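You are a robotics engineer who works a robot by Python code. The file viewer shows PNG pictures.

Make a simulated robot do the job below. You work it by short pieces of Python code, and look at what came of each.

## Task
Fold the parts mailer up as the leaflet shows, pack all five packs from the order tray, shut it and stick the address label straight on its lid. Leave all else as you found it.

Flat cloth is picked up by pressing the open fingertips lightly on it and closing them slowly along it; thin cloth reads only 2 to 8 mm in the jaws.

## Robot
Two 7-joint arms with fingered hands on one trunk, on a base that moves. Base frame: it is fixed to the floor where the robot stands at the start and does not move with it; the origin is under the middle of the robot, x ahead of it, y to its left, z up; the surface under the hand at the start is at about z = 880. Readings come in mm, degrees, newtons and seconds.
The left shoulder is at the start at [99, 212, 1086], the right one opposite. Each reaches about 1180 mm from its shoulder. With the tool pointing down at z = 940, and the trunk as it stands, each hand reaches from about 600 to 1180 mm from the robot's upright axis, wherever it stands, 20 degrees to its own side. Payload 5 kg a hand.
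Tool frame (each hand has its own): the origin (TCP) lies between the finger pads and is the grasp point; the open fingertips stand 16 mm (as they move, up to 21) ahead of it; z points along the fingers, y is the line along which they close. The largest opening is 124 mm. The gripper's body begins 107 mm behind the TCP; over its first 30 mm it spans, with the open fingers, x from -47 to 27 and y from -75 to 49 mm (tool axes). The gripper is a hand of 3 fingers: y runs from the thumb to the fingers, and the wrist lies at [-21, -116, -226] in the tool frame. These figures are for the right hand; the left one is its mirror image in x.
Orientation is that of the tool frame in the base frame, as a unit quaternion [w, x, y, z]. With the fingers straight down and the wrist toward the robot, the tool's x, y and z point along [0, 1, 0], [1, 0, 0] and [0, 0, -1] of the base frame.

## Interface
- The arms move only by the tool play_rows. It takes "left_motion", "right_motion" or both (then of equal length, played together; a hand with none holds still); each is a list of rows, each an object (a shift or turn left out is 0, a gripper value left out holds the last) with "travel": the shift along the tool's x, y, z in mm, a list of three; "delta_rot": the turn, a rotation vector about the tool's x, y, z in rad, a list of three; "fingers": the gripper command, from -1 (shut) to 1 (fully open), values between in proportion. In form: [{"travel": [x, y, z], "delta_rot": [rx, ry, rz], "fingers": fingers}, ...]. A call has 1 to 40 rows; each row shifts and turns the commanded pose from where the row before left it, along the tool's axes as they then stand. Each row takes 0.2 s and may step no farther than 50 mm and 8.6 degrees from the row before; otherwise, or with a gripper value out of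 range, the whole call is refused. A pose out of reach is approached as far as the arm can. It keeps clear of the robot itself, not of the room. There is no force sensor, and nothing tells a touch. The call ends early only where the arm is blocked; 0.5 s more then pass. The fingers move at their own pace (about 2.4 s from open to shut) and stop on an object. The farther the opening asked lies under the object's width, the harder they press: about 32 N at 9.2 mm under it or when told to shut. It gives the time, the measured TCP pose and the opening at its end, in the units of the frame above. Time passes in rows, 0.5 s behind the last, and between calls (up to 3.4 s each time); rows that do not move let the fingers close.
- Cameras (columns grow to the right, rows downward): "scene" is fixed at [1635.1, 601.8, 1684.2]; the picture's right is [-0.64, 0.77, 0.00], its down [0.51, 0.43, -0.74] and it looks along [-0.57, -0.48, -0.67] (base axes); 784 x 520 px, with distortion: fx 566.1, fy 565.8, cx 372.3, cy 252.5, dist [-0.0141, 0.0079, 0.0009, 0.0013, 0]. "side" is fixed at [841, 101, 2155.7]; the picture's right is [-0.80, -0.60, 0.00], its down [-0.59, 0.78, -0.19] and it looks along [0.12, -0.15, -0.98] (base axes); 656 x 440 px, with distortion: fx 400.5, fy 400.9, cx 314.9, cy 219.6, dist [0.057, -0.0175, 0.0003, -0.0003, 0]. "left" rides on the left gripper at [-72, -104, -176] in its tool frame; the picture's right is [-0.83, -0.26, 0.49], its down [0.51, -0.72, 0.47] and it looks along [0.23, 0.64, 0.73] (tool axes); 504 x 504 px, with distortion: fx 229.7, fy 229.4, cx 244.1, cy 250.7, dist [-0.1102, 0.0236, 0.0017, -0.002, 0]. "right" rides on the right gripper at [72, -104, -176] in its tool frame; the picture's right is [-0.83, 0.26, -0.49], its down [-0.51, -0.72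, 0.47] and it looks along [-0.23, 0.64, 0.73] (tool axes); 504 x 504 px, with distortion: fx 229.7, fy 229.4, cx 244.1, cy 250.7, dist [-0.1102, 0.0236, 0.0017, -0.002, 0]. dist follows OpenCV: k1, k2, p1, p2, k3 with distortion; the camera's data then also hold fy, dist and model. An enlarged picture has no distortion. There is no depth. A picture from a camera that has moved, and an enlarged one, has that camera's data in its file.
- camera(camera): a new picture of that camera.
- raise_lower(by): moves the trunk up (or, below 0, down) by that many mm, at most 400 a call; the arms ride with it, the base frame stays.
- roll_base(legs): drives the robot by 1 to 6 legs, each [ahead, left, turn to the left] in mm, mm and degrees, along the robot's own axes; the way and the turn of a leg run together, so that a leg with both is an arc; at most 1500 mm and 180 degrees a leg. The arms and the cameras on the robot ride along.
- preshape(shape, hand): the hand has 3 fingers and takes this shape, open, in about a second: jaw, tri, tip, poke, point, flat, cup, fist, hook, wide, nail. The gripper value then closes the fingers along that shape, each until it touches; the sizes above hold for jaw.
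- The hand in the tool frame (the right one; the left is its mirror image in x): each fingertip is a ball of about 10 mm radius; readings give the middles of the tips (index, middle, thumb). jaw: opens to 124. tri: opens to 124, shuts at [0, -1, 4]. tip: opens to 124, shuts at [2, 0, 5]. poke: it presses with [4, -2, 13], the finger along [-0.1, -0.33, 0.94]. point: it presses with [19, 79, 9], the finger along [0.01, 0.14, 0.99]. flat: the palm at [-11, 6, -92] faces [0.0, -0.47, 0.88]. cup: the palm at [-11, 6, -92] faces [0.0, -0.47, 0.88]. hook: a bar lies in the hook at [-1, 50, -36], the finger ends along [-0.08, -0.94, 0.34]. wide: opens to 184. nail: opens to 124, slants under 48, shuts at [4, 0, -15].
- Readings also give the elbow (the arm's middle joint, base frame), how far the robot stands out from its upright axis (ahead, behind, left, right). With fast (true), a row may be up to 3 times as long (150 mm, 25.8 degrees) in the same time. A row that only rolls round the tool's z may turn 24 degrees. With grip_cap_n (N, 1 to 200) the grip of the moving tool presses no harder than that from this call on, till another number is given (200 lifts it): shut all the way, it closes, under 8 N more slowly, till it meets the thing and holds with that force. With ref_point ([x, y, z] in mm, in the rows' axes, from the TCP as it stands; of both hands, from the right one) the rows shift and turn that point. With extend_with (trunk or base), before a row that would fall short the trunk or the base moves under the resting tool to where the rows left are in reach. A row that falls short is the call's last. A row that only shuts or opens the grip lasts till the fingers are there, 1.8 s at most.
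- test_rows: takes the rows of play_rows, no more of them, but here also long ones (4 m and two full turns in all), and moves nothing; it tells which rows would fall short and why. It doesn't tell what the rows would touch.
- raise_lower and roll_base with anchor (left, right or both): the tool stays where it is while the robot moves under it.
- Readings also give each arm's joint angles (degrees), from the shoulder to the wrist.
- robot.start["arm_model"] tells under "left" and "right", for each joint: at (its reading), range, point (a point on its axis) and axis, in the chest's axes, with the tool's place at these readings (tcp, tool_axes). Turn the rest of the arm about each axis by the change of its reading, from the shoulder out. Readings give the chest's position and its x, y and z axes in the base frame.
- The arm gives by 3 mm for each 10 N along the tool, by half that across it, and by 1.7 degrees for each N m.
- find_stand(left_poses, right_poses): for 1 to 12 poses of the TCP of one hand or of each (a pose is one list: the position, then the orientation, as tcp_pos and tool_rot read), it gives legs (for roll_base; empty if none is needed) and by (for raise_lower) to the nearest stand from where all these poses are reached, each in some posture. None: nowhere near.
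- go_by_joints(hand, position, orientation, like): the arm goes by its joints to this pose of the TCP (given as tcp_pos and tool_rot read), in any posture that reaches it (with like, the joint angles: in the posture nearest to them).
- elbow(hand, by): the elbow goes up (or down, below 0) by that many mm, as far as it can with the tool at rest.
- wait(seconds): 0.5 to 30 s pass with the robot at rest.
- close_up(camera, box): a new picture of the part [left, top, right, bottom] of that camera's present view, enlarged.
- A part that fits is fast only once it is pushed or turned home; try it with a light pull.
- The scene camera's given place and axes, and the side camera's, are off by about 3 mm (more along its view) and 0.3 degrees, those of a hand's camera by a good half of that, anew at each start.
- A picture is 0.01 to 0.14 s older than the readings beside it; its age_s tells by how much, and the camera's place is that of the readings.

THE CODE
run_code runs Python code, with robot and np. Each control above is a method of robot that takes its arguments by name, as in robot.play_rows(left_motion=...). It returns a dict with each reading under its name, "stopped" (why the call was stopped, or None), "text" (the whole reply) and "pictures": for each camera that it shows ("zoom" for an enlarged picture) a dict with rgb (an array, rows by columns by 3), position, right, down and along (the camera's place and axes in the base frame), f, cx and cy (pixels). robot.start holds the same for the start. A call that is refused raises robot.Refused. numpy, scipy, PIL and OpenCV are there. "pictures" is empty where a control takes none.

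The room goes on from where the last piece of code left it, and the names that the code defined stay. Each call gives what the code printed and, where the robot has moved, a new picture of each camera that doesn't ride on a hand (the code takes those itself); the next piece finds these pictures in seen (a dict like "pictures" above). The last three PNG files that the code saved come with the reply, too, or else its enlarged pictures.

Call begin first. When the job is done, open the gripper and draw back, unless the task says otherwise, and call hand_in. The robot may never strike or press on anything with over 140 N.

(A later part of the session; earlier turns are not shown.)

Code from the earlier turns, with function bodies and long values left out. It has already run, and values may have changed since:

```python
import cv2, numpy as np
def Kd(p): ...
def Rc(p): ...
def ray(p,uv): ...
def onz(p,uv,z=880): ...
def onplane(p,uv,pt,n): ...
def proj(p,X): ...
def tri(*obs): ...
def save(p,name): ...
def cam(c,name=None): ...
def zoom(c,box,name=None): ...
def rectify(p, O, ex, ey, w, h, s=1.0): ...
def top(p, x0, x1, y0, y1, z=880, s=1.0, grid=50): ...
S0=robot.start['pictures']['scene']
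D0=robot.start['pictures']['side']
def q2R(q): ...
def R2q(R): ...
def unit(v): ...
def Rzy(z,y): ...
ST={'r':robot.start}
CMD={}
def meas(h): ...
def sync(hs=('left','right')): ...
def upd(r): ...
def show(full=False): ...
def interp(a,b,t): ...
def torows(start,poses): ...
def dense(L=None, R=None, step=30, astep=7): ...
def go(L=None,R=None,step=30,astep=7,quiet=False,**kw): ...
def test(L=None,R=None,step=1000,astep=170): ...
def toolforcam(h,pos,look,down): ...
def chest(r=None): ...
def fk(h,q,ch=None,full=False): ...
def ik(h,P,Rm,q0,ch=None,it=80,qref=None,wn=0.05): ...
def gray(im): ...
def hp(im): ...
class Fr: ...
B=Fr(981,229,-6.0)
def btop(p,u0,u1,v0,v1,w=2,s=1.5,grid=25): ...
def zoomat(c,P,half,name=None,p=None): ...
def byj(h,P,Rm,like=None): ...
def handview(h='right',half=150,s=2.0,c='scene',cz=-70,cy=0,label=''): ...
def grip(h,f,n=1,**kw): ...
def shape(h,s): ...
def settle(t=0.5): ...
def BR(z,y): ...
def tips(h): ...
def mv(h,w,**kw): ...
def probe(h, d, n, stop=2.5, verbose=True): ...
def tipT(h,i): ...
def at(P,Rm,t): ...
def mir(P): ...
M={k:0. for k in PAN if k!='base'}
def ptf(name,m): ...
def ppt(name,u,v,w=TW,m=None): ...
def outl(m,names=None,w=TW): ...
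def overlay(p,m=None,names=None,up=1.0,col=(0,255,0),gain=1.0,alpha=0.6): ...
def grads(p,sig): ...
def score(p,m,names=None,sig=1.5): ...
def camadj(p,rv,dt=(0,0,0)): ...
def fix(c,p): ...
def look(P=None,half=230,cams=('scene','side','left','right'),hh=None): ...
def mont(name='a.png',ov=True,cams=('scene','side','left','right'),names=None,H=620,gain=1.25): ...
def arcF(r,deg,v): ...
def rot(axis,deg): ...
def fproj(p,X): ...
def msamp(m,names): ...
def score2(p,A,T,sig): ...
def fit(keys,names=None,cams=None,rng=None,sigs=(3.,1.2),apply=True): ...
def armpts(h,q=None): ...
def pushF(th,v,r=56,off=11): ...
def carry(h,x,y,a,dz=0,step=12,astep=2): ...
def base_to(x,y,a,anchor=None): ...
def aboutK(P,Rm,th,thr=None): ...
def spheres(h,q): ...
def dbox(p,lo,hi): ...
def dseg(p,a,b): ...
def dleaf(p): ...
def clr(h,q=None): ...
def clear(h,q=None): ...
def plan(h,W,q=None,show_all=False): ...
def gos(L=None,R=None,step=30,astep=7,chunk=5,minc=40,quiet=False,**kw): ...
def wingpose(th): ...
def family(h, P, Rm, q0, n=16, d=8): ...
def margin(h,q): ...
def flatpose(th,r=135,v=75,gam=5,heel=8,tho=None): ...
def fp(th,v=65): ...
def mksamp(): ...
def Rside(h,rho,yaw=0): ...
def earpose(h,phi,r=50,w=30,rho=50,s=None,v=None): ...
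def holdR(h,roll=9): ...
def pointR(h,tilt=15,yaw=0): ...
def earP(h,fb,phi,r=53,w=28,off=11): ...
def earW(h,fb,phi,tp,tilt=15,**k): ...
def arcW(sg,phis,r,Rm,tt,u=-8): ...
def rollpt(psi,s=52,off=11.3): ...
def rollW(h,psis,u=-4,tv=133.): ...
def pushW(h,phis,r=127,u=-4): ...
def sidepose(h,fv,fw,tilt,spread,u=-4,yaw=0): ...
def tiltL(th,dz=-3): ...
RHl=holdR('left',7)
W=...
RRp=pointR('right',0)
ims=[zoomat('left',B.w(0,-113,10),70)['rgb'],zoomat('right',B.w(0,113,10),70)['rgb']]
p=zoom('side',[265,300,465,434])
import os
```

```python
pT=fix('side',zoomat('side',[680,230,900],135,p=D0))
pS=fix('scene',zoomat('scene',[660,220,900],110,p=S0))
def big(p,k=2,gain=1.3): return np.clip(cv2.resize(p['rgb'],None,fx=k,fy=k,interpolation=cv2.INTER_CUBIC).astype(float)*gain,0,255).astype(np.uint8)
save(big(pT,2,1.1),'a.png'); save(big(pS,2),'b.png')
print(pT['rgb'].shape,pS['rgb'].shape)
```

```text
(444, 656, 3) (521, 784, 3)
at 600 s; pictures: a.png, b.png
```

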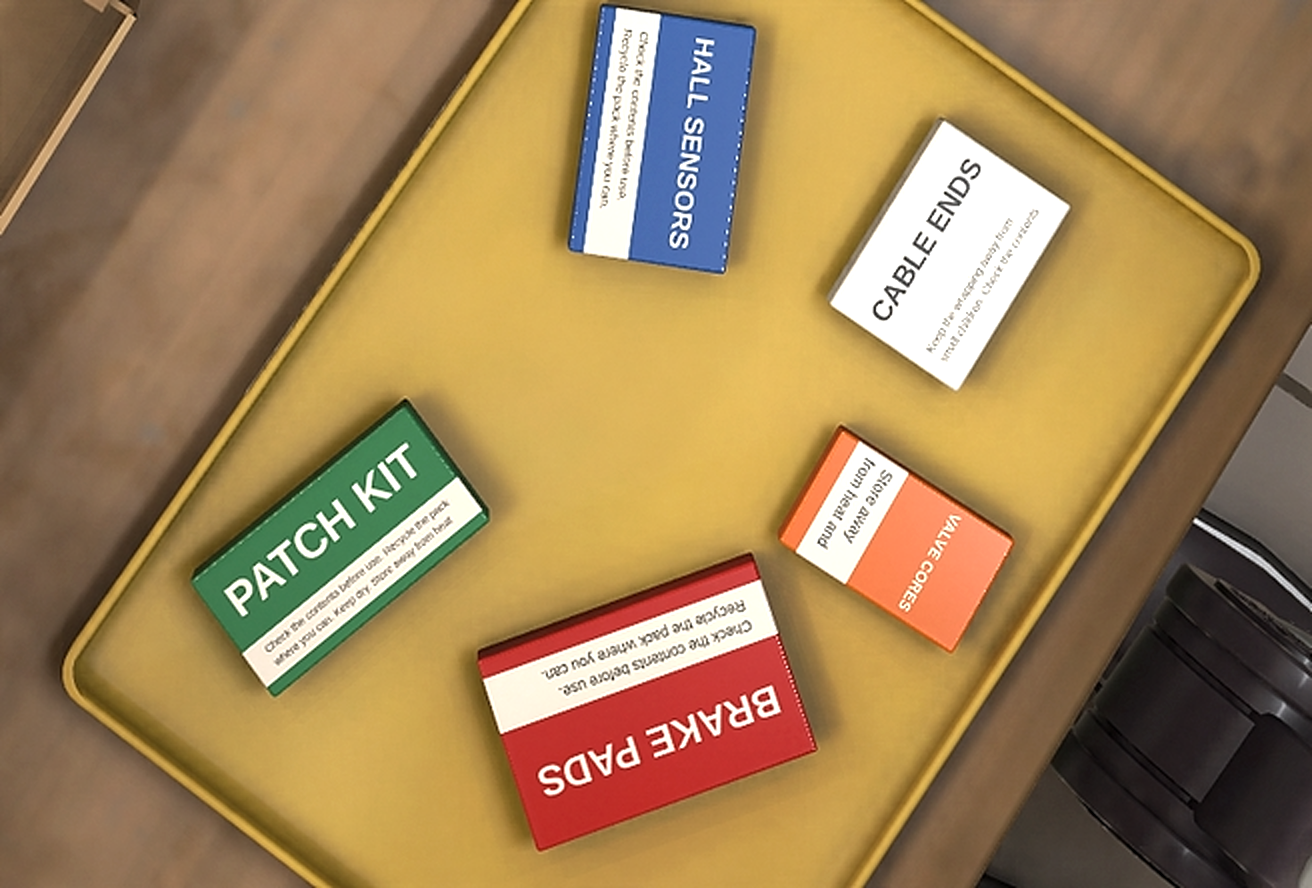

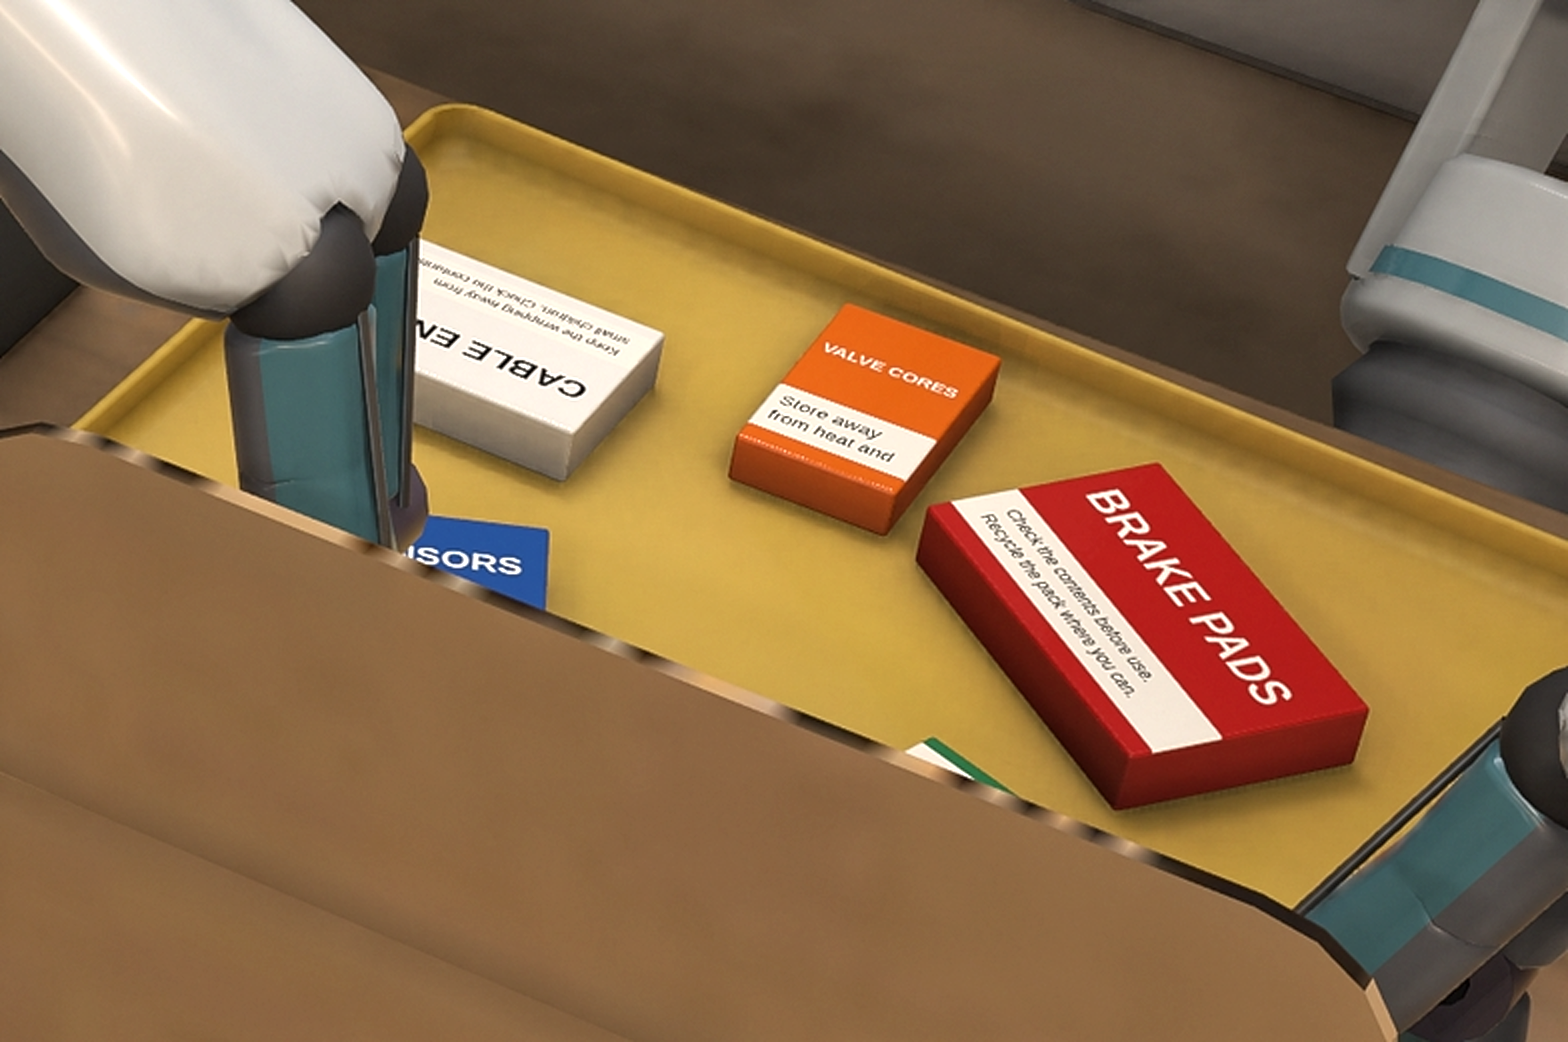

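```python
h2=lambda p:(np.array(p,float)+0.5)/2-0.5
TC={'red':[(479,659),(753,563),(817,749),(539,851)],'orange':[(842,431),(1015,543),(951,653),(780,540)],
    'white':[(944,120),(1070,206),(957,391),(831,303)],'blue':[(602,7),(756,27),(724,273),(568,251)],'green':[(192,580),(405,403),(489,518),(274,697)]}
for n,pairs in {'red':[(0,(1128,757)),(1,(928,507)),(2,(1159,463)),(3,(1369,709))],'orange':[(0,(738,435)),(1,(846,304)),(2,(1000,358)),(3,(894,494))],'white':[(2,(664,333)),(3,(572,433))],'blue':[(2,(548,529))],'green':[(2,(933,737))]}.items():
    for i,s in pairs: print(n,i,tri((pT,h2(TC[n][i])),(pS,h2(s))))
# side heights from the scene view
for n,(a,b),i in [('red',((1128,757),(1118,809)),0),('orange',((894,494),(886,535)),3),('white',((572,433),(565,481)),3)]:
    X,_=tri((pT,h2(TC[n][i])),(pS,h2(a))); zz=np.arange(870,905,0.2); d=[np.linalg.norm(proj(pS,[X[0],X[1],z])[0]-h2(b)) for z in zz]; print(n,X,'bottom',zz[np.argmin(d)],min(d))
```

```text
red 0 (array([689.1, 304.7, 902.8]), [1.3, 1.3])
red 1 (array([642.7, 236.7, 903. ]), [1.0, 1.0])
red 2 (array([598.5, 266.1, 902.8]), [1.4, 1.4])
red 3 (array([645. , 334.8, 902.9]), [1.1, 1.1])
orange 0 (array([643.1, 192.9, 900.4]), [1.3, 1.3])
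orange 1 (array([585.7, 187.5, 899.5]), [1.0, 1.0])
orange 2 (array([583. , 222.4, 900.2]), [1.1, 1.1])
orange 3 (array([639.6, 227.6, 900. ]), [1.2, 1.2])
white 2 (array([623.6, 164. , 902.1]), [1.2, 1.2])
white 3 (array([666.5, 166.5, 901.8]), [1.3, 1.3])
blue 2 (array([695.9, 178.5, 900. ]), [1.2, 1.2])
green 2 (array([709.8, 272.7, 904. ]), [1.4, 1.4])
red [689.1 304.7 902.8] bottom 890.0000000000045 5.354527920614161
orange [639.6 227.6 900. ] bottom 889.6000000000045 3.8042018449960695
white [666.5 166.5 901.8] bottom 889.4000000000044 4.2294659798205805
at 600 s; pictures: none, as the robot has not moved
```

```python
ZT={'red':902.9,'orange':900,'white':902,'blue':900,'green':904}
PK={}
for n in TC:
    C=np.array([onz(pT,h2(c),ZT[n]) for c in TC[n]]); c=C.mean(0)
    e1=(C[1]-C[0]+C[2]-C[3])/2; e2=(C[2]-C[1]+C[3]-C[0])/2
    # grip axis = the one nearer to base x
    g,l=(e1,e2) if abs(unit(e1)[0])>abs(unit(e2)[0]) else (e2,e1)
    g=g*np.sign(g[0]); ag=np.degrees(np.arctan2(g[1],g[0])); l=l*np.sign(l[1]); al=np.degrees(np.arctan2(l[1],l[0]))-90
    PK[n]=dict(c=c,a=(ag+al)/2,w=np.linalg.norm(g),l=np.linalg.norm(l),top=ZT[n]); print(n,c,round(ag,1),round(al,1),round(PK[n]['w'],1),round(PK[n]['l'],1))
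def natR(a,tilt=0):
    Rm=rot([0,0,1],a)@Rzy([0,0,-1],[1,0,0]); return rot(Rm[:,0],-tilt)@Rm
print(natR(0))
gos(L=[(B.w(-14,200,190),RHl)],R=[(B.w(-14,-140,190),holdR('right',7))],quiet=True)
base_to(40,309,2.9)
W=[(np.array([720,230,1050.]),natR(20))]
q=plan('right',W)
for n in PK:
    k=PK[n]; plan('right',W+[(k['c']+[0,0,100],natR(k['a'])),(k['c'],natR(k['a']))])
plan('right',W+[(B.w(0,48,130),natR(5.6)),(B.w(0,48,20),natR(5.6))])
```

```text
red [644.4 284.5 902.9] -33.9 -34.2 53.1 82.6
orange [613.4 206.6 900. ] 5.2 5.1 57.3 34.9
white [647.7 133.7 902. ] 3.3 3.7 43.2 61.1
blue [733.  158.3 900. ] 29.8 28.8 45.4 69.4
green [739.1 303.7 904. ] -15.4 -14.4 39.3 77.3
[[ 0.  1.  0.]
 [ 1.  0.  0.]
 [ 0.  0. -1.]]
left [ 684.2  527.5 1071.1] err [0. 0. 0.] 0.0 open 52.0 jaw J [100.8, 54.7, -48.2, 111.7, 103.2, -82.8, -34.9] elb [380.5, 914.0, 1096.7]
right [ 717.   185.9 1069. ] err [0. 0. 0.] 0.0 open 33.3 jaw J [123.5, 57.0, -78.3, 108.4, 115.2, -70.3, -44.1] elb [445.6, -263.4, 1198.3]
t 603.8 stopped None base [43.2, 311.1, 2.9] chest [109.1, 312.8, 1189.6]
plan right err 0.0 endq [131.5  53.5 -88.8 124.2  69.6 -73.2  57.7] elbow [ 465.4 -243.5 1235.5] {}
plan right err 0.0 endq [ 123.3   33.1  -99.3  128.9   58.6 -107.7  130.5] elbow [ 569.7 -106.2 1188.2] {'table': (120, 'wrist'), 'disp': (137, 'fore'), 'tray': (89, 'wrist')}
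plan right err 0.0 endq [120.8  56.9 -98.6 141.4  45.6 -81.4  87.5] elbow [ 448.9 -262.8 1171.5] {'table': (117, 'wrist'), 'disp': (118, 'wrist'), 'tray': (86, 'wrist')}
plan right err 0.0 endq [120.7  66.5 -97.6 137.9  47.5 -74.5  78. ] elbow [ 383.8 -309.5 1172.2] {'table': (119, 'wrist'), 'disp': (58, 'wrist'), 'tray': (88, 'wrist')}
plan right err 0.0 endq [119.3  62.7 -94.8 122.3  61.8 -55.3  42.1] elbow [ 410.5 -292.1 1167.2] {'table': (117, 'wrist'), 'disp': (52, 'wrist'), 'tray': (86, 'wrist')}
plan right err 0.0 endq [123.1  35.3 -98.5 118.9  51.5 -91.2 103.7] elbow [ 561.5 -122.4 1186.5] {'table': (121, 'wrist'), 'disp': (122, 'fore'), 'tray': (90, 'wrist')}
plan right err 0.0 endq [120.7  22.6 -95.6  83.3  56.2 -66.6  67.2] elbow [ 600.7  -23.2 1170.8] {'table': (117, 'wrist'), 'disp': (137, 'fore'), 'tray': (116, 'wrist')}
at 604 s; pictures: scene, side
```

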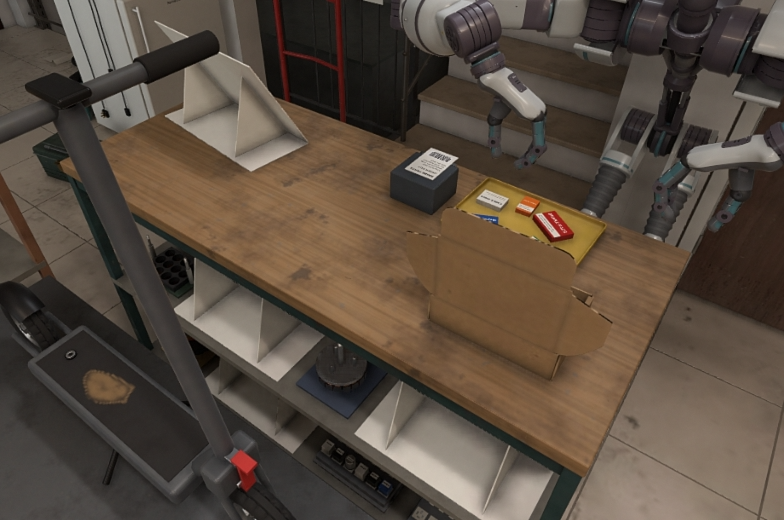

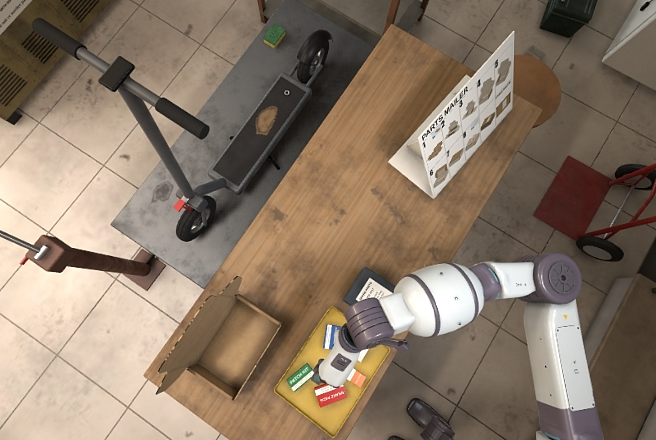

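```python
base_to(-18,308,2.9)
fo=lambda op: float(np.clip(op/62-1,-1,1))
k=PK['green']
def gpos(k,z,dx=3.3):  # middle of the two fingers and thumb over the pack centre
    Rm=natR(k['a']); return (np.array([k['c'][0],k['c'][1],z])+Rm@np.array([1.5,0,0]),Rm)
gos(R=[(np.array([700,230,1060.]),natR(30),fo(56)),gpos(k,1000)+(fo(56),)],step=35,astep=8)
gos(R=[gpos(k,935)],quiet=True); settle(0.5)
def drawpk(p,names,up=1.5,gain=1.4):
    im=big(p,up,gain).copy()
    for n in names:
        k=PK[n];Rm=rot([0,0,1],k['a'])
        C=np.array([k['c']+Rm@np.array([sx*k['w']/2,sy*k['l']/2,0]) for sx,sy in [(1,1),(1,-1),(-1,-1),(-1,1)]])
        uv=(proj(p,C)+0.5)*up-0.5; cv2.polylines(im,[np.int32(np.round(uv*16))],True,(0,255,255),1,cv2.LINE_AA,4)
    return im
pR=fix('right',zoomat('right',k['c']+[-30,-20,0],130)); save(drawpk(pR,PK,2),'a.png')
print(tips('right'))
```

```text
left [ 622.2  524.3 1069.9] err [0. 0. 0.] 0.0 open 52.0 jaw J [100.8, 54.7, -48.2, 111.7, 103.2, -82.8, -34.9] elb [319.4, 912.6, 1098.7]
right [ 653.8  182.1 1070.1] err [0. 0. 0.] 0.0 open 33.3 jaw J [123.5, 57.0, -78.3, 108.4, 115.2, -70.3, -44.1] elb [386.2, -268.7, 1198.5]
t 605.4 stopped None base [-22.1, 307.4, 3.3] chest [47.1, 308.8, 1190.1]
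left [ 621.   523.5 1072. ] err [-1.2 -0.8  2.1] 0.0 open 52.0 jaw J [100.4, 54.7, -48.4, 111.7, 103.0, -82.6, -35.0] elb [318.2, 912.3, 1096.8]
right [ 738.5  305.9 1000. ] err [-0.9  0.7  0. ] 0.2 open 54.2 jaw J [127.9, 33.3, -93.0, 109.5, 58.4, -91.6, 94.0] elb [502.7, -108.5, 1230.4]
t 610.0 stopped None base [-22.1, 307.4, 3.3] chest [45.4, 309.0, 1192.8]
right {}
[[779.4 301.6 929.7]
 [773.3 277.2 929. ]
 [702.9 313.5 930.1]]
at 612 s; pictures: scene, side, a.png
```

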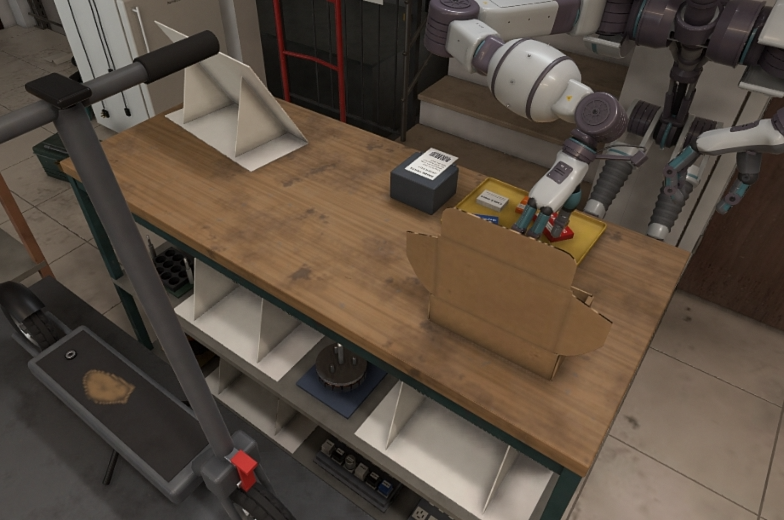

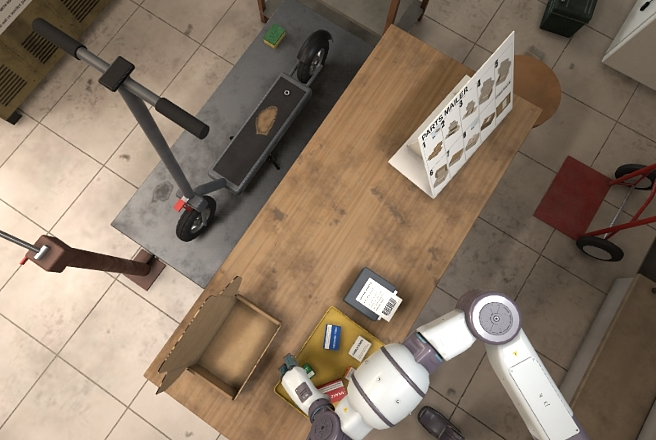

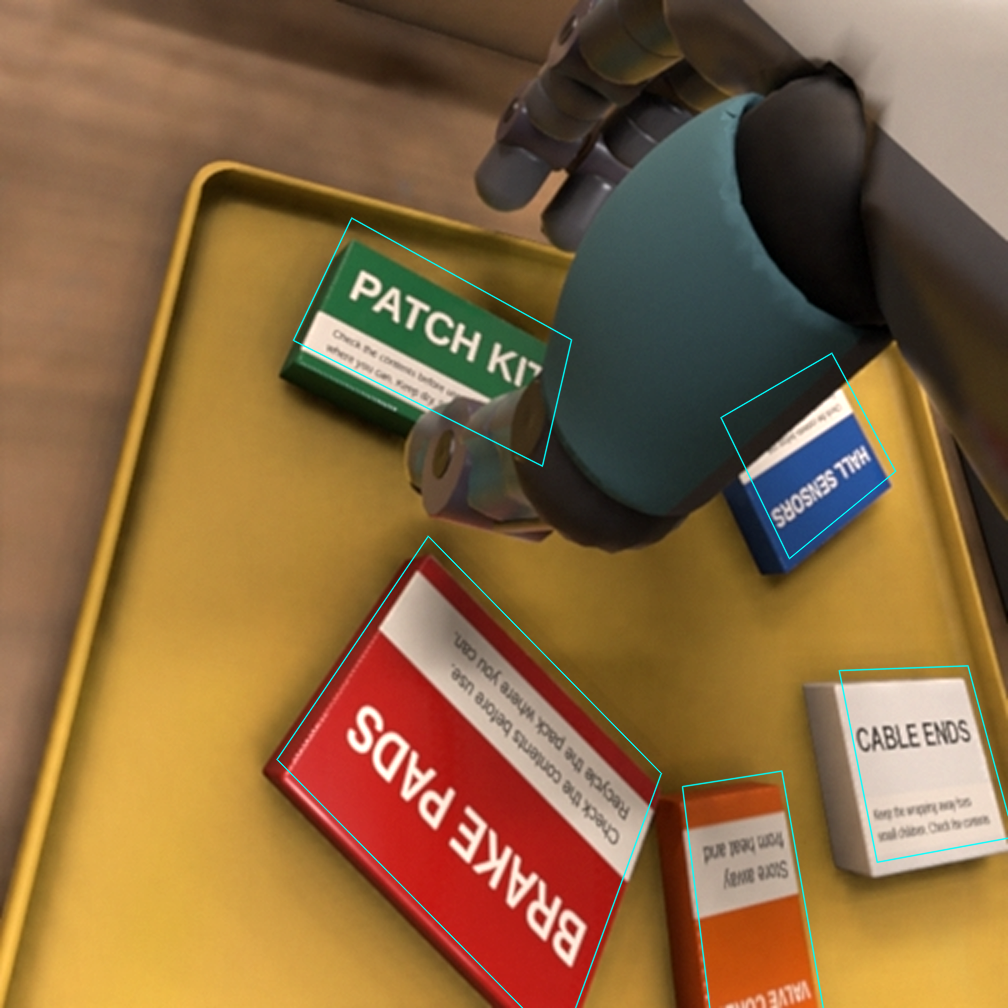

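```python
from scipy.optimize import least_squares
def pkC(n):
    k=PK[n];Rm=rot([0,0,1],k['a']); return np.array([k['c']+Rm@np.array([sx*k['w']/2,sy*k['l']/2,0]) for sx,sy in [(1,1),(1,-1),(-1,-1),(-1,1)]])
ob=[('green',0,(352,243)),('green',3,(299,343)),('red',0,(428,558)),('red',1,(661,800)),('red',3,(277,768)),('orange',0,(680,791)),('orange',1,(780,786)),('white',0,(836,683)),('white',1,(965,679)),('white',3,(873,875)),('blue',2,(892,488)),('blue',3,(785,572))]
X=np.array([pkC(n)[i] for n,i,_ in ob]);U=np.array([h2(u) for _,_,u in ob])
r=least_squares(lambda d:(proj(pR,X+d)-U).ravel(),np.zeros(3));print(r.x,np.abs(r.fun).max(),r.fun.reshape(-1,2))
r=least_squares(lambda d:(proj(pR,X+[d[0],d[1],0])-U).ravel(),np.zeros(2));print(r.x,np.abs(r.fun).max())
print(ST['r']['text'][-1500:])
p=fix('side',zoomat('side',[750,300,940],90,p=D0)); im=big(p,2,1.2).copy()
for t in tips('right'):
    uv=(proj(p,t)[0]+.5)*2-.5; cv2.circle(im,(int(uv[0]),int(uv[1])),int(10*2*p['f']/np.linalg.norm(t-p['position'])),(0,255,0),1)
save(im,'a.png')
p=fix('scene',zoomat('scene',[700,400,1000],150,p=S0)); im=big(p,2,1.4).copy()
for t in list(tips('right'))+list(tips('left')):
    uv=(proj(p,t)[0]+.5)*2-.5; cv2.circle(im,(int(uv[0]),int(uv[1])),int(10*2*p['f']/np.linalg.norm(t-p['position'])),(0,255,0),1)
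save(im,'b.png')
```

```text
[-3.1 -2.4 -4. ] 7.600863913591581 [[ 0.3 -4. ]
 [-1.9  7.6]
 [ 0.3 -2.7]
 [-0.8 -6.4]
 [ 1.3  4.3]
 [ 0.2  4.5]
 [-0.5 -1.2]
 [ 0.  -0.1]
 [-0.4 -1. ]
 [ 0.2 -0.5]
 [ 0.2 -2.6]
 [ 0.9 -0.4]]
[-3.1  0. ] 7.899880573061779
time_s: 611.6
left_tcp_pos: [621.7, 523.4, 1071.1]
left_tool_rot: [-0.004, 0.997, 0.05, 0.063]
left_opening: 52.0
left_shape: jaw
left_fingertips: [[-8.0, 36.1, 5.2], [15.5, 36.8, 4.3], [-0.6, -37.6, 4.4]]
left_joint angles: [101.0, 54.7, -48.3, 111.7, 103.3, -82.8, -34.9]
left_elbow: [319.8, 911.2, 1096.5]
right_tcp_pos: [740.6, 303.1, 934.5]
right_tool_rot: [0.002, 0.793, 0.61, 0.0]
right_opening: 54.2
right_shape: jaw
right_fingertips: [[8.5, 37.9, 4.9], [-16.6, 38.2, 5.7], [0.4, -39.1, 4.3]]
right_joint angles: [124.8, 33.5, -96.7, 109.7, 53.9, -88.2, 96.4]
right_elbow: [507.5, -114.2, 1199.8]
trunk travel left (down, up): [-374.0, 190.0]
robot x, y, heading: [-22.1, 307.4, 3.3]
stands out: [837.0, 279.0, 682.0, 524.0]
chest position: [46.1, 308.3, 1188.8]
chest axes: [[0.8528, 0.0465, -0.5201], [-0.0544, 0.9985, 0.0], [0.5194, 0.0283, 0.8541]]
at 612 s; pictures: a.png, b.png
```

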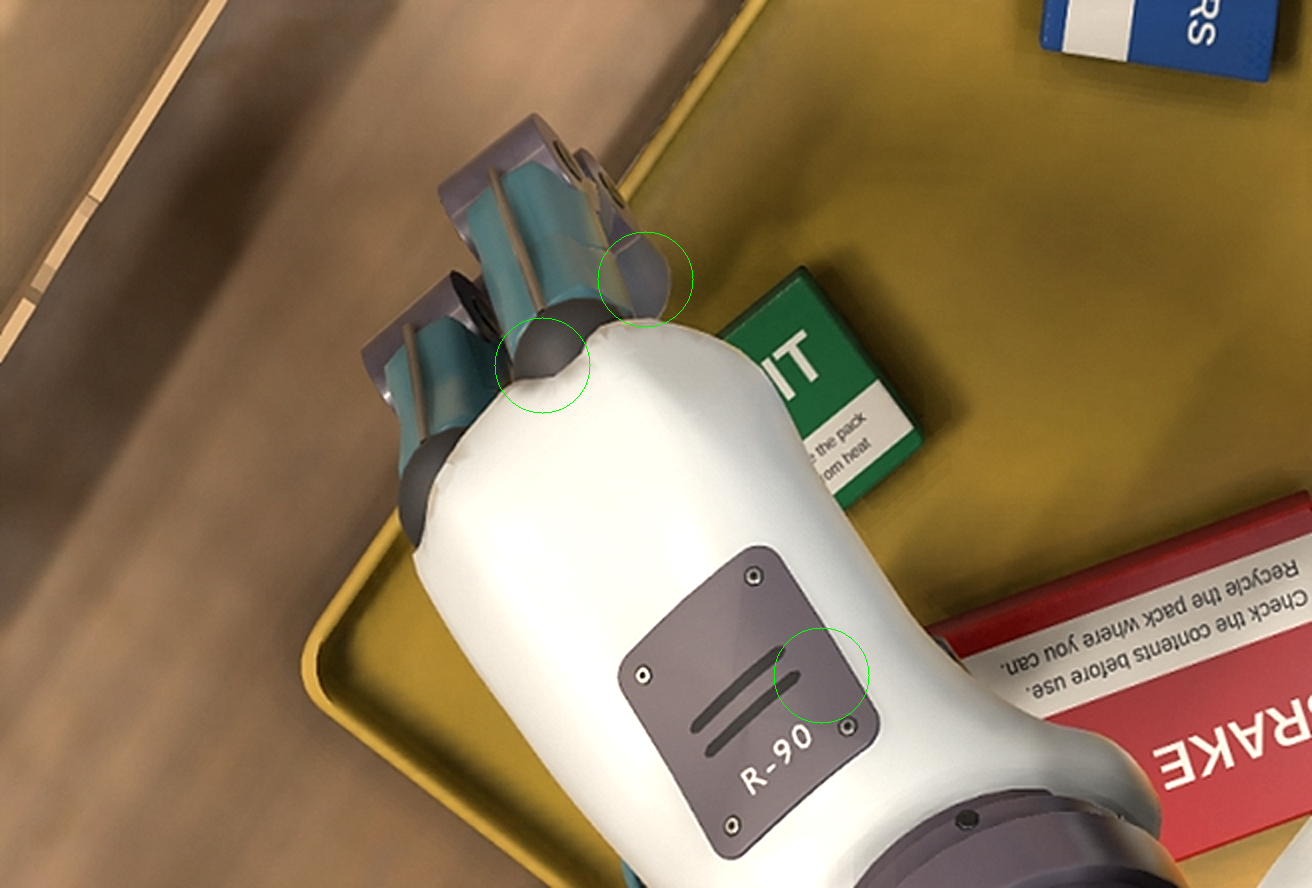

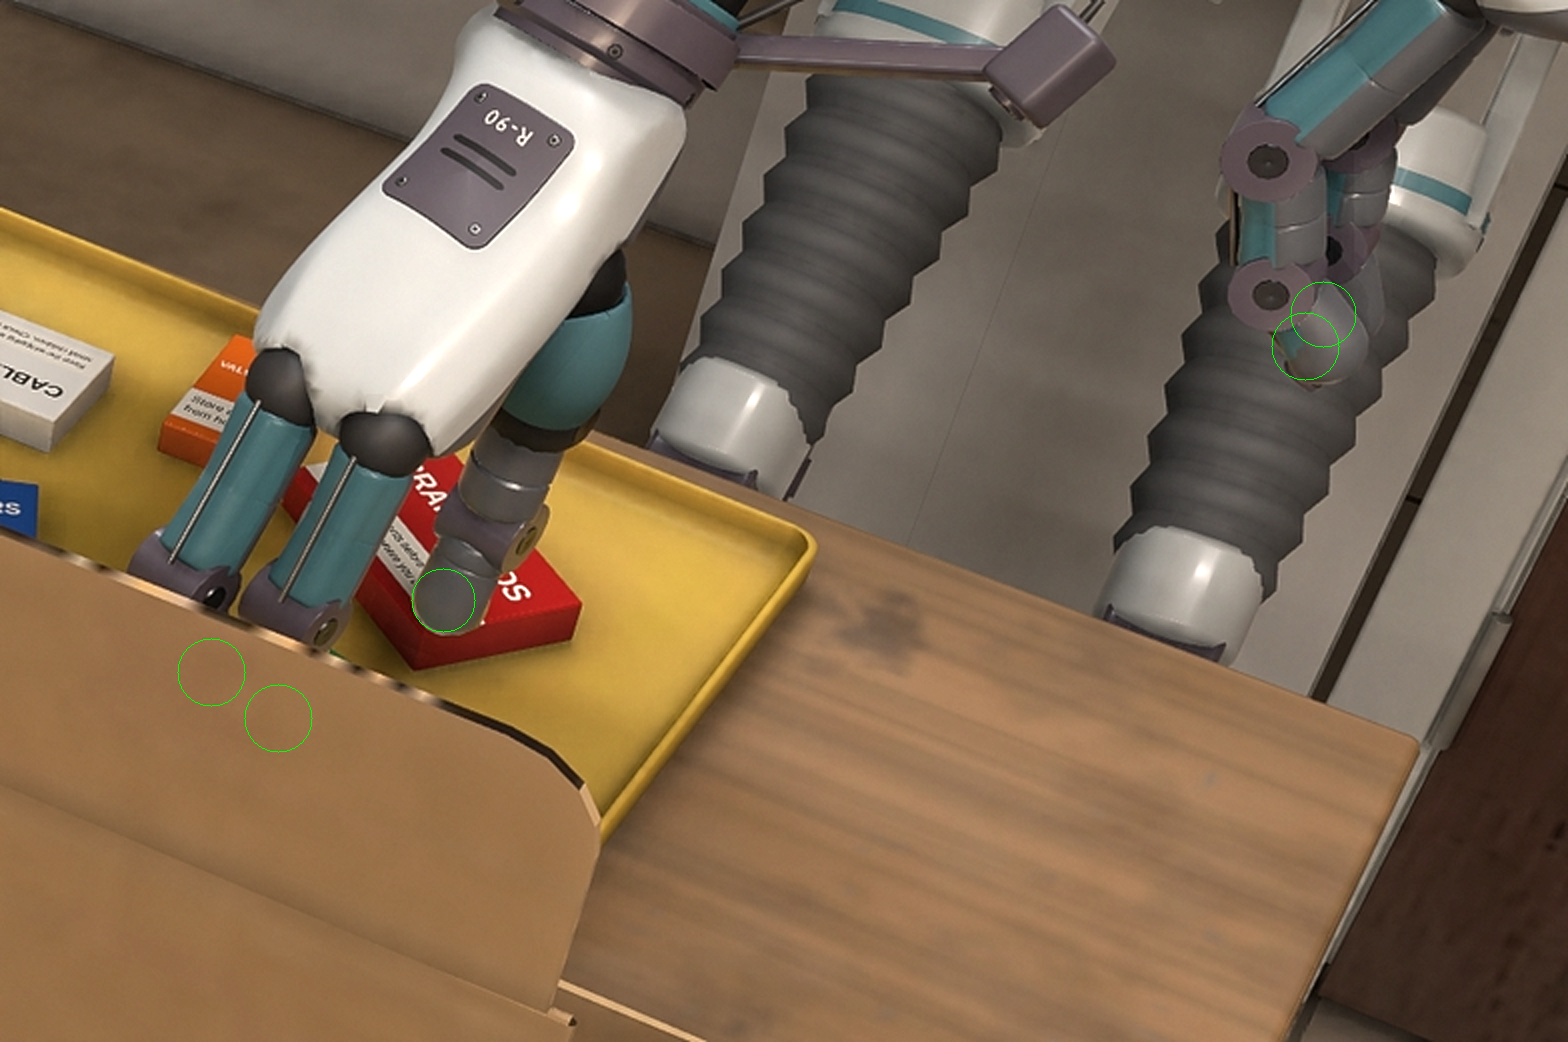

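```python
OFF=np.array([-3.,-0.5,0])
def gpos(k,z):
    Rm=natR(k['a']); return (np.array([k['c'][0],k['c'][1],z])+OFF+Rm@np.array([1.5,0,0]),Rm)
go(R=[gpos(k,925)+(fo(51),)],quiet=True)
for z in (912,906,903,900,898,896):
    go(R=[gpos(k,z)],step=7,quiet=True); e=meas('right')[0]-CMD['right'][0]; print(z,e,tips('right')[:,2])
    if e[2]>2.2: break
pR=fix('right',zoomat('right',k['c'],70)); save(big(pR,2,1.6),'a.png')
```

```text
912 [-0.3 -2.2 -0.1] [907.5 906.6 907.4]
906 [-0.3 -1.7 -0.3] [901.9 900.6 901. ]
903 [0.1 0.5 2.2] [901.2 900.1 900.4]
at 614 s; pictures: scene, side, a.png
```

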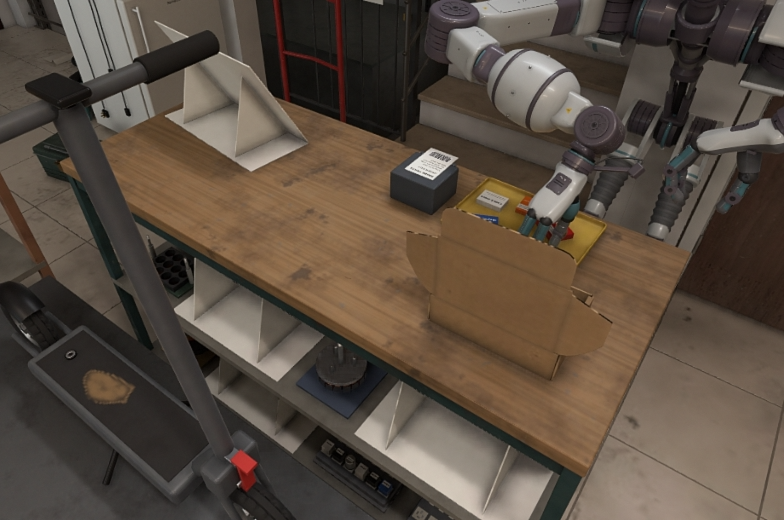

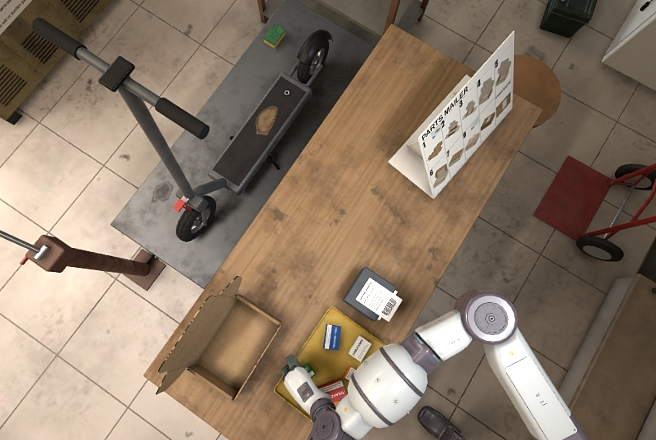

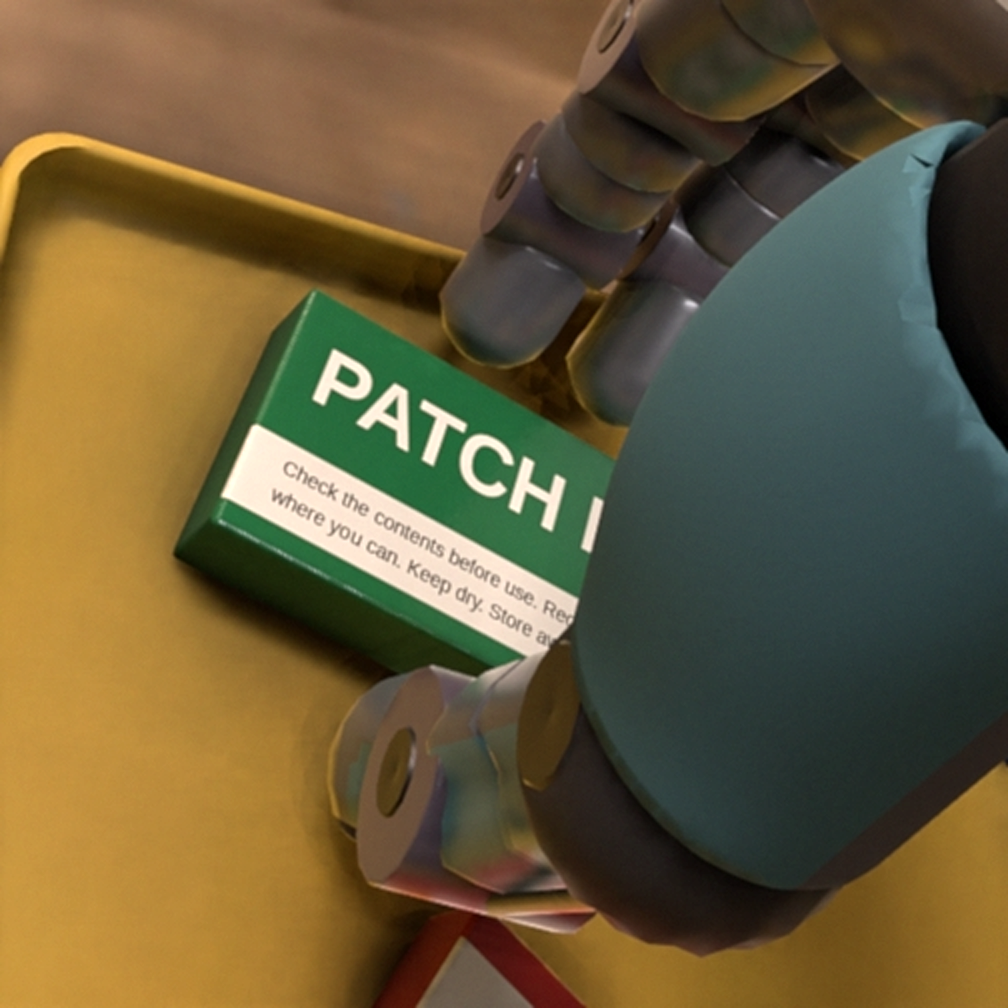

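```python
for z in (901,899.5):
    go(R=[gpos(k,z)],step=7,quiet=True); e=meas('right')[0]-CMD['right'][0]; print(z,e,tips('right'))
    if e[2]>3.2: break
pR=fix('right',zoomat('right',k['c']+[15,0,0],60)); save(big(pR,2,1.8),'a.png')
pL=fix('left',zoomat('left',k['c'],70)); save(big(pL,2,1.6),'b.png')
```

```text
901 [0.4 0.9 3.6] [[772.3 304.6 899.8]
 [768.  280.1 899.6]
 [702.4 315.3 899.7]]
at 615 s; pictures: scene, side, a.png, b.png
```

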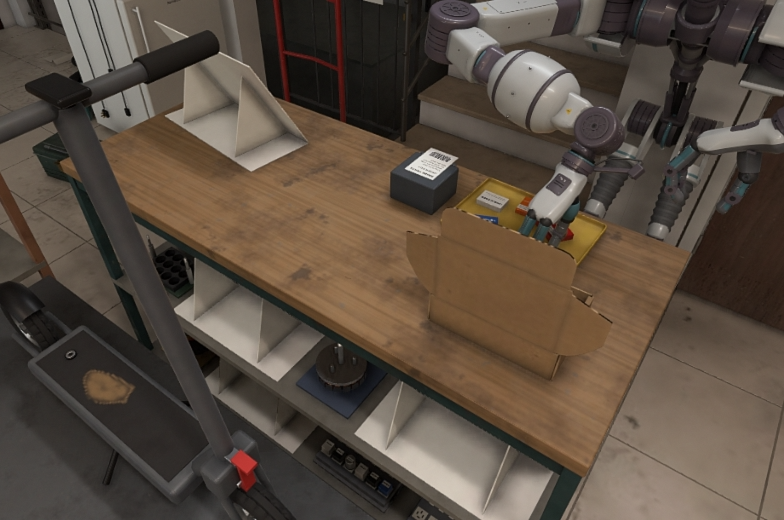

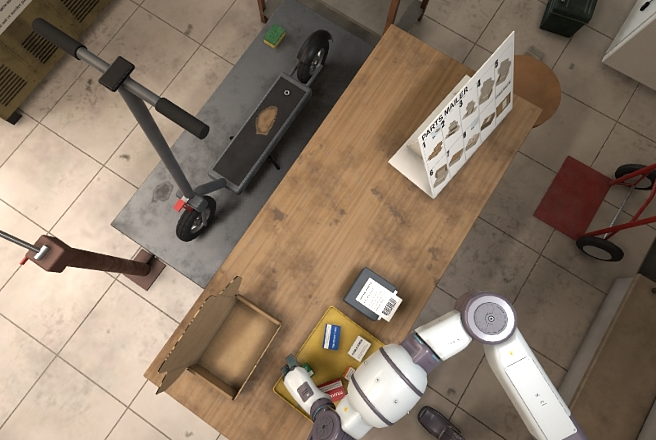

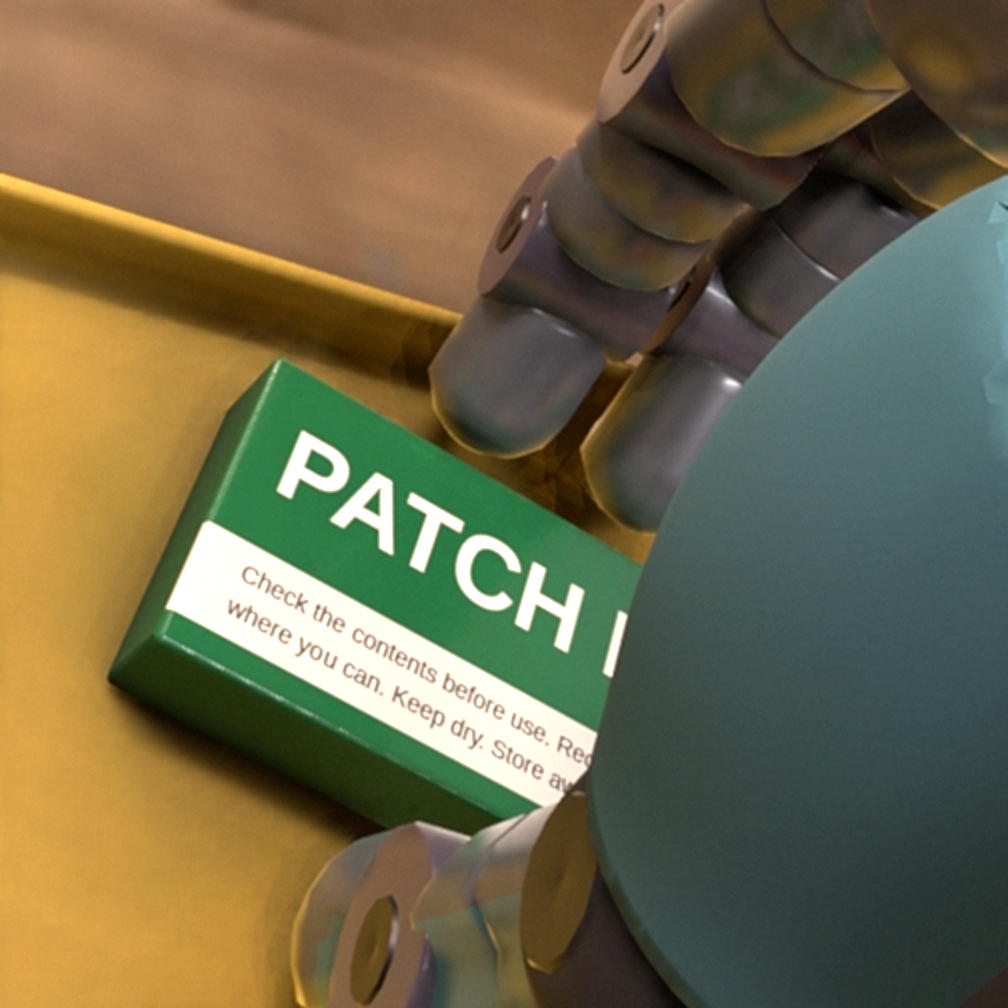

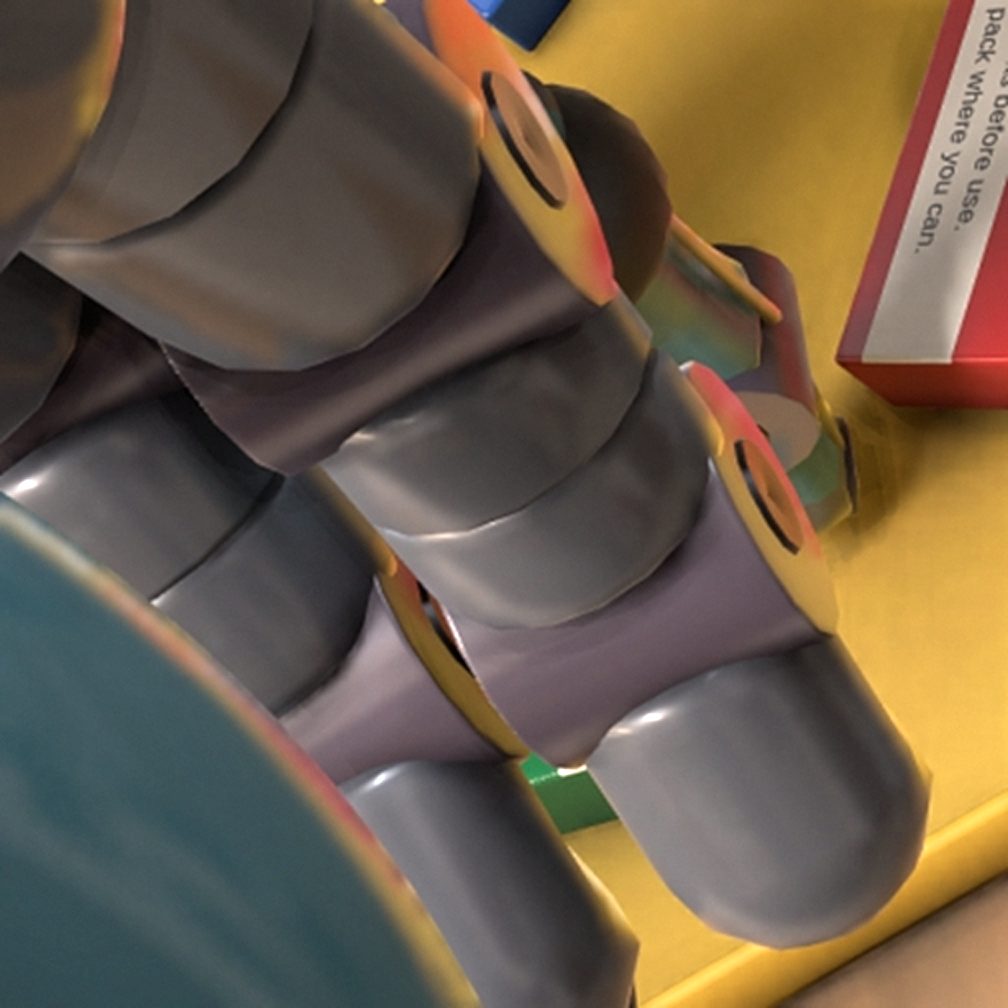

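```python
pR2=fix('right',zoomat('right',k['c']+[15,0,0],60))
for ztop in (900,902,904):
    X=onz(pR2,h2((163,637)),ztop); zz=np.arange(870,905,0.1); d=[np.linalg.norm(proj(pR2,[X[0],X[1],z])[0]-h2((110,677))) for z in zz]
    X2=onz(pR2,h2((277,360)),ztop)
    print(ztop,X,'bottom',zz[np.argmin(d)],min(d),'width',np.linalg.norm(X2-X))
print(pkC('green'))
go(R=[gpos(k,904)],quiet=True); print(meas('right')[0]-CMD['right'][0],tips('right'))
grip('right',-1,grip_cap_n=12); settle(0.5); print(ST['r']['right_opening'],meas('right')[0]-CMD['right'][0],tips('right'))
pR=fix('right',zoomat('right',k['c'],60)); save(big(pR,2,1.8),'a.png')
```

```text
900 [728.1 343.  900. ] bottom 884.9000000000034 2.8086006974783477 width 38.686569002014146
902 [727.3 343.7 902. ] bottom 887.1000000000039 2.808480200348577 width 38.25213251687073
904 [726.4 344.3 904. ] bottom 889.3000000000044 2.8098627508616274 width 37.817696031727515
[[768.  336.  904. ]
 [748.1 261.4 904. ]
 [710.1 271.5 904. ]
 [730.  346.1 904. ]]
[0.8 1.1 0.2] [[777.  304.7 899.5]
 [768.4 280.3 898.9]
 [702.7 315.5 899.7]]
35.9 [-1.  -0.7  0.2] [[763.7 305.4 900.3]
 [757.1 282.  898.9]
 [708.5 311.4 901.4]]
at 618 s; pictures: scene, side, a.png
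```

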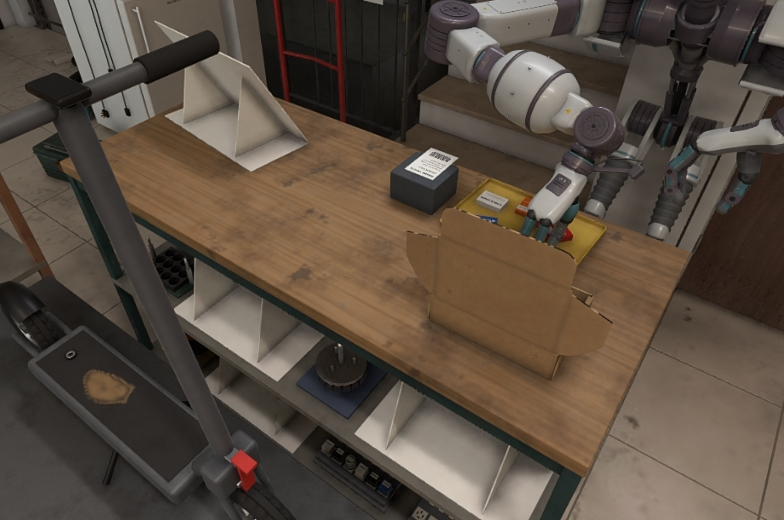

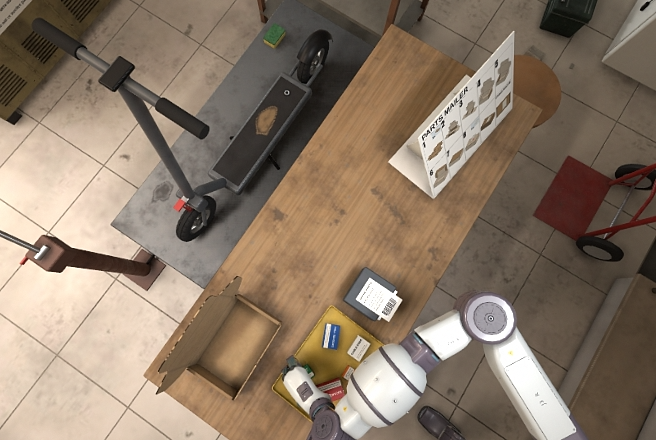

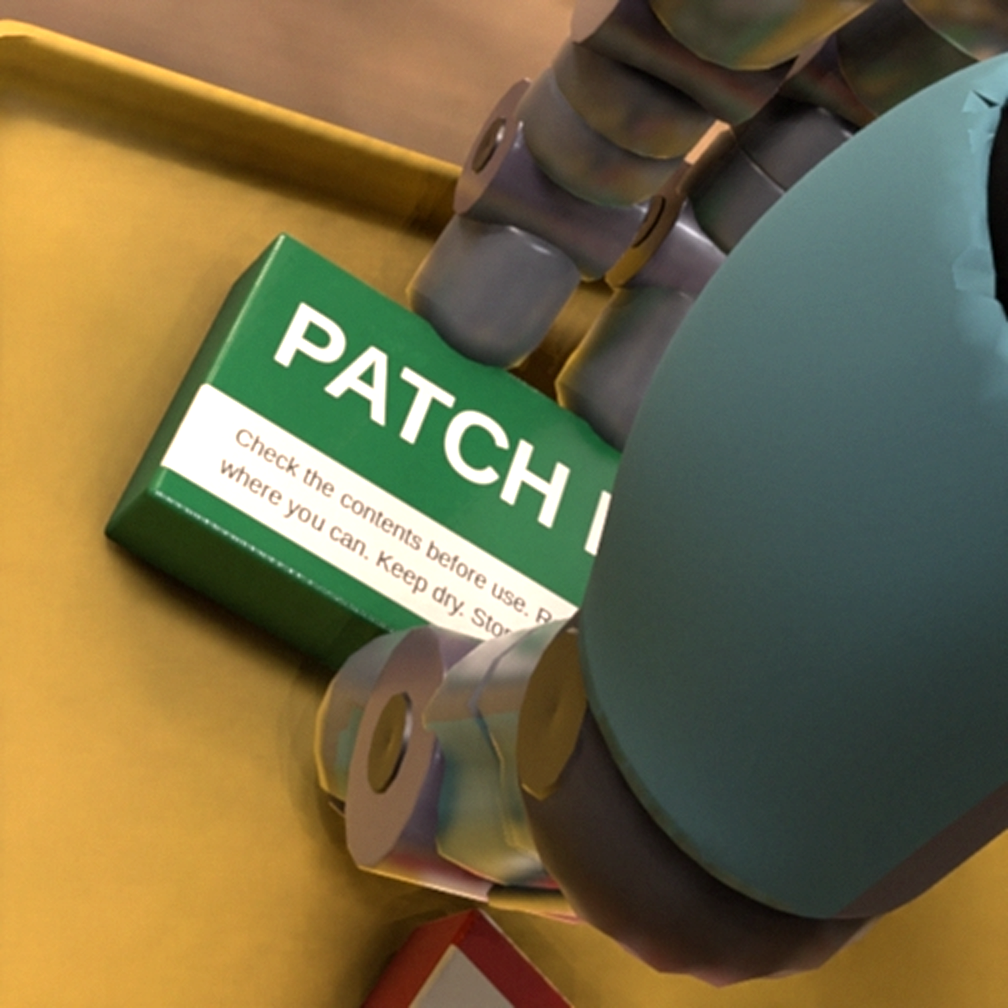

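```python
grip('right',fo(45)); settle(0.5)
for z in (902,900,898.5,897):
    go(R=[gpos(k,z)],step=7,quiet=True); e=meas('right')[0]-CMD['right'][0]; print(z,e,tips('right')[:,2],ST['r']['right_opening'])
    if e[2]>2.2: break
pR=fix('right',zoomat('right',k['c'],60)); save(big(pR,2,1.8),'a.png')
```

```text
902 [-1.7  0.9  0. ] [896.9 897.4 898. ] 44.6
900 [ 0.1  0.7 -0.2] [894.7 895.2 895.8] 44.8
898.5 [-0.1  1.   1.1] [894.5 895.  895.6] 44.8
897 [0.1 0.8 2.5] [894.4 894.9 896.2] 45.0
at 622 s; pictures: scene, side, a.png
```

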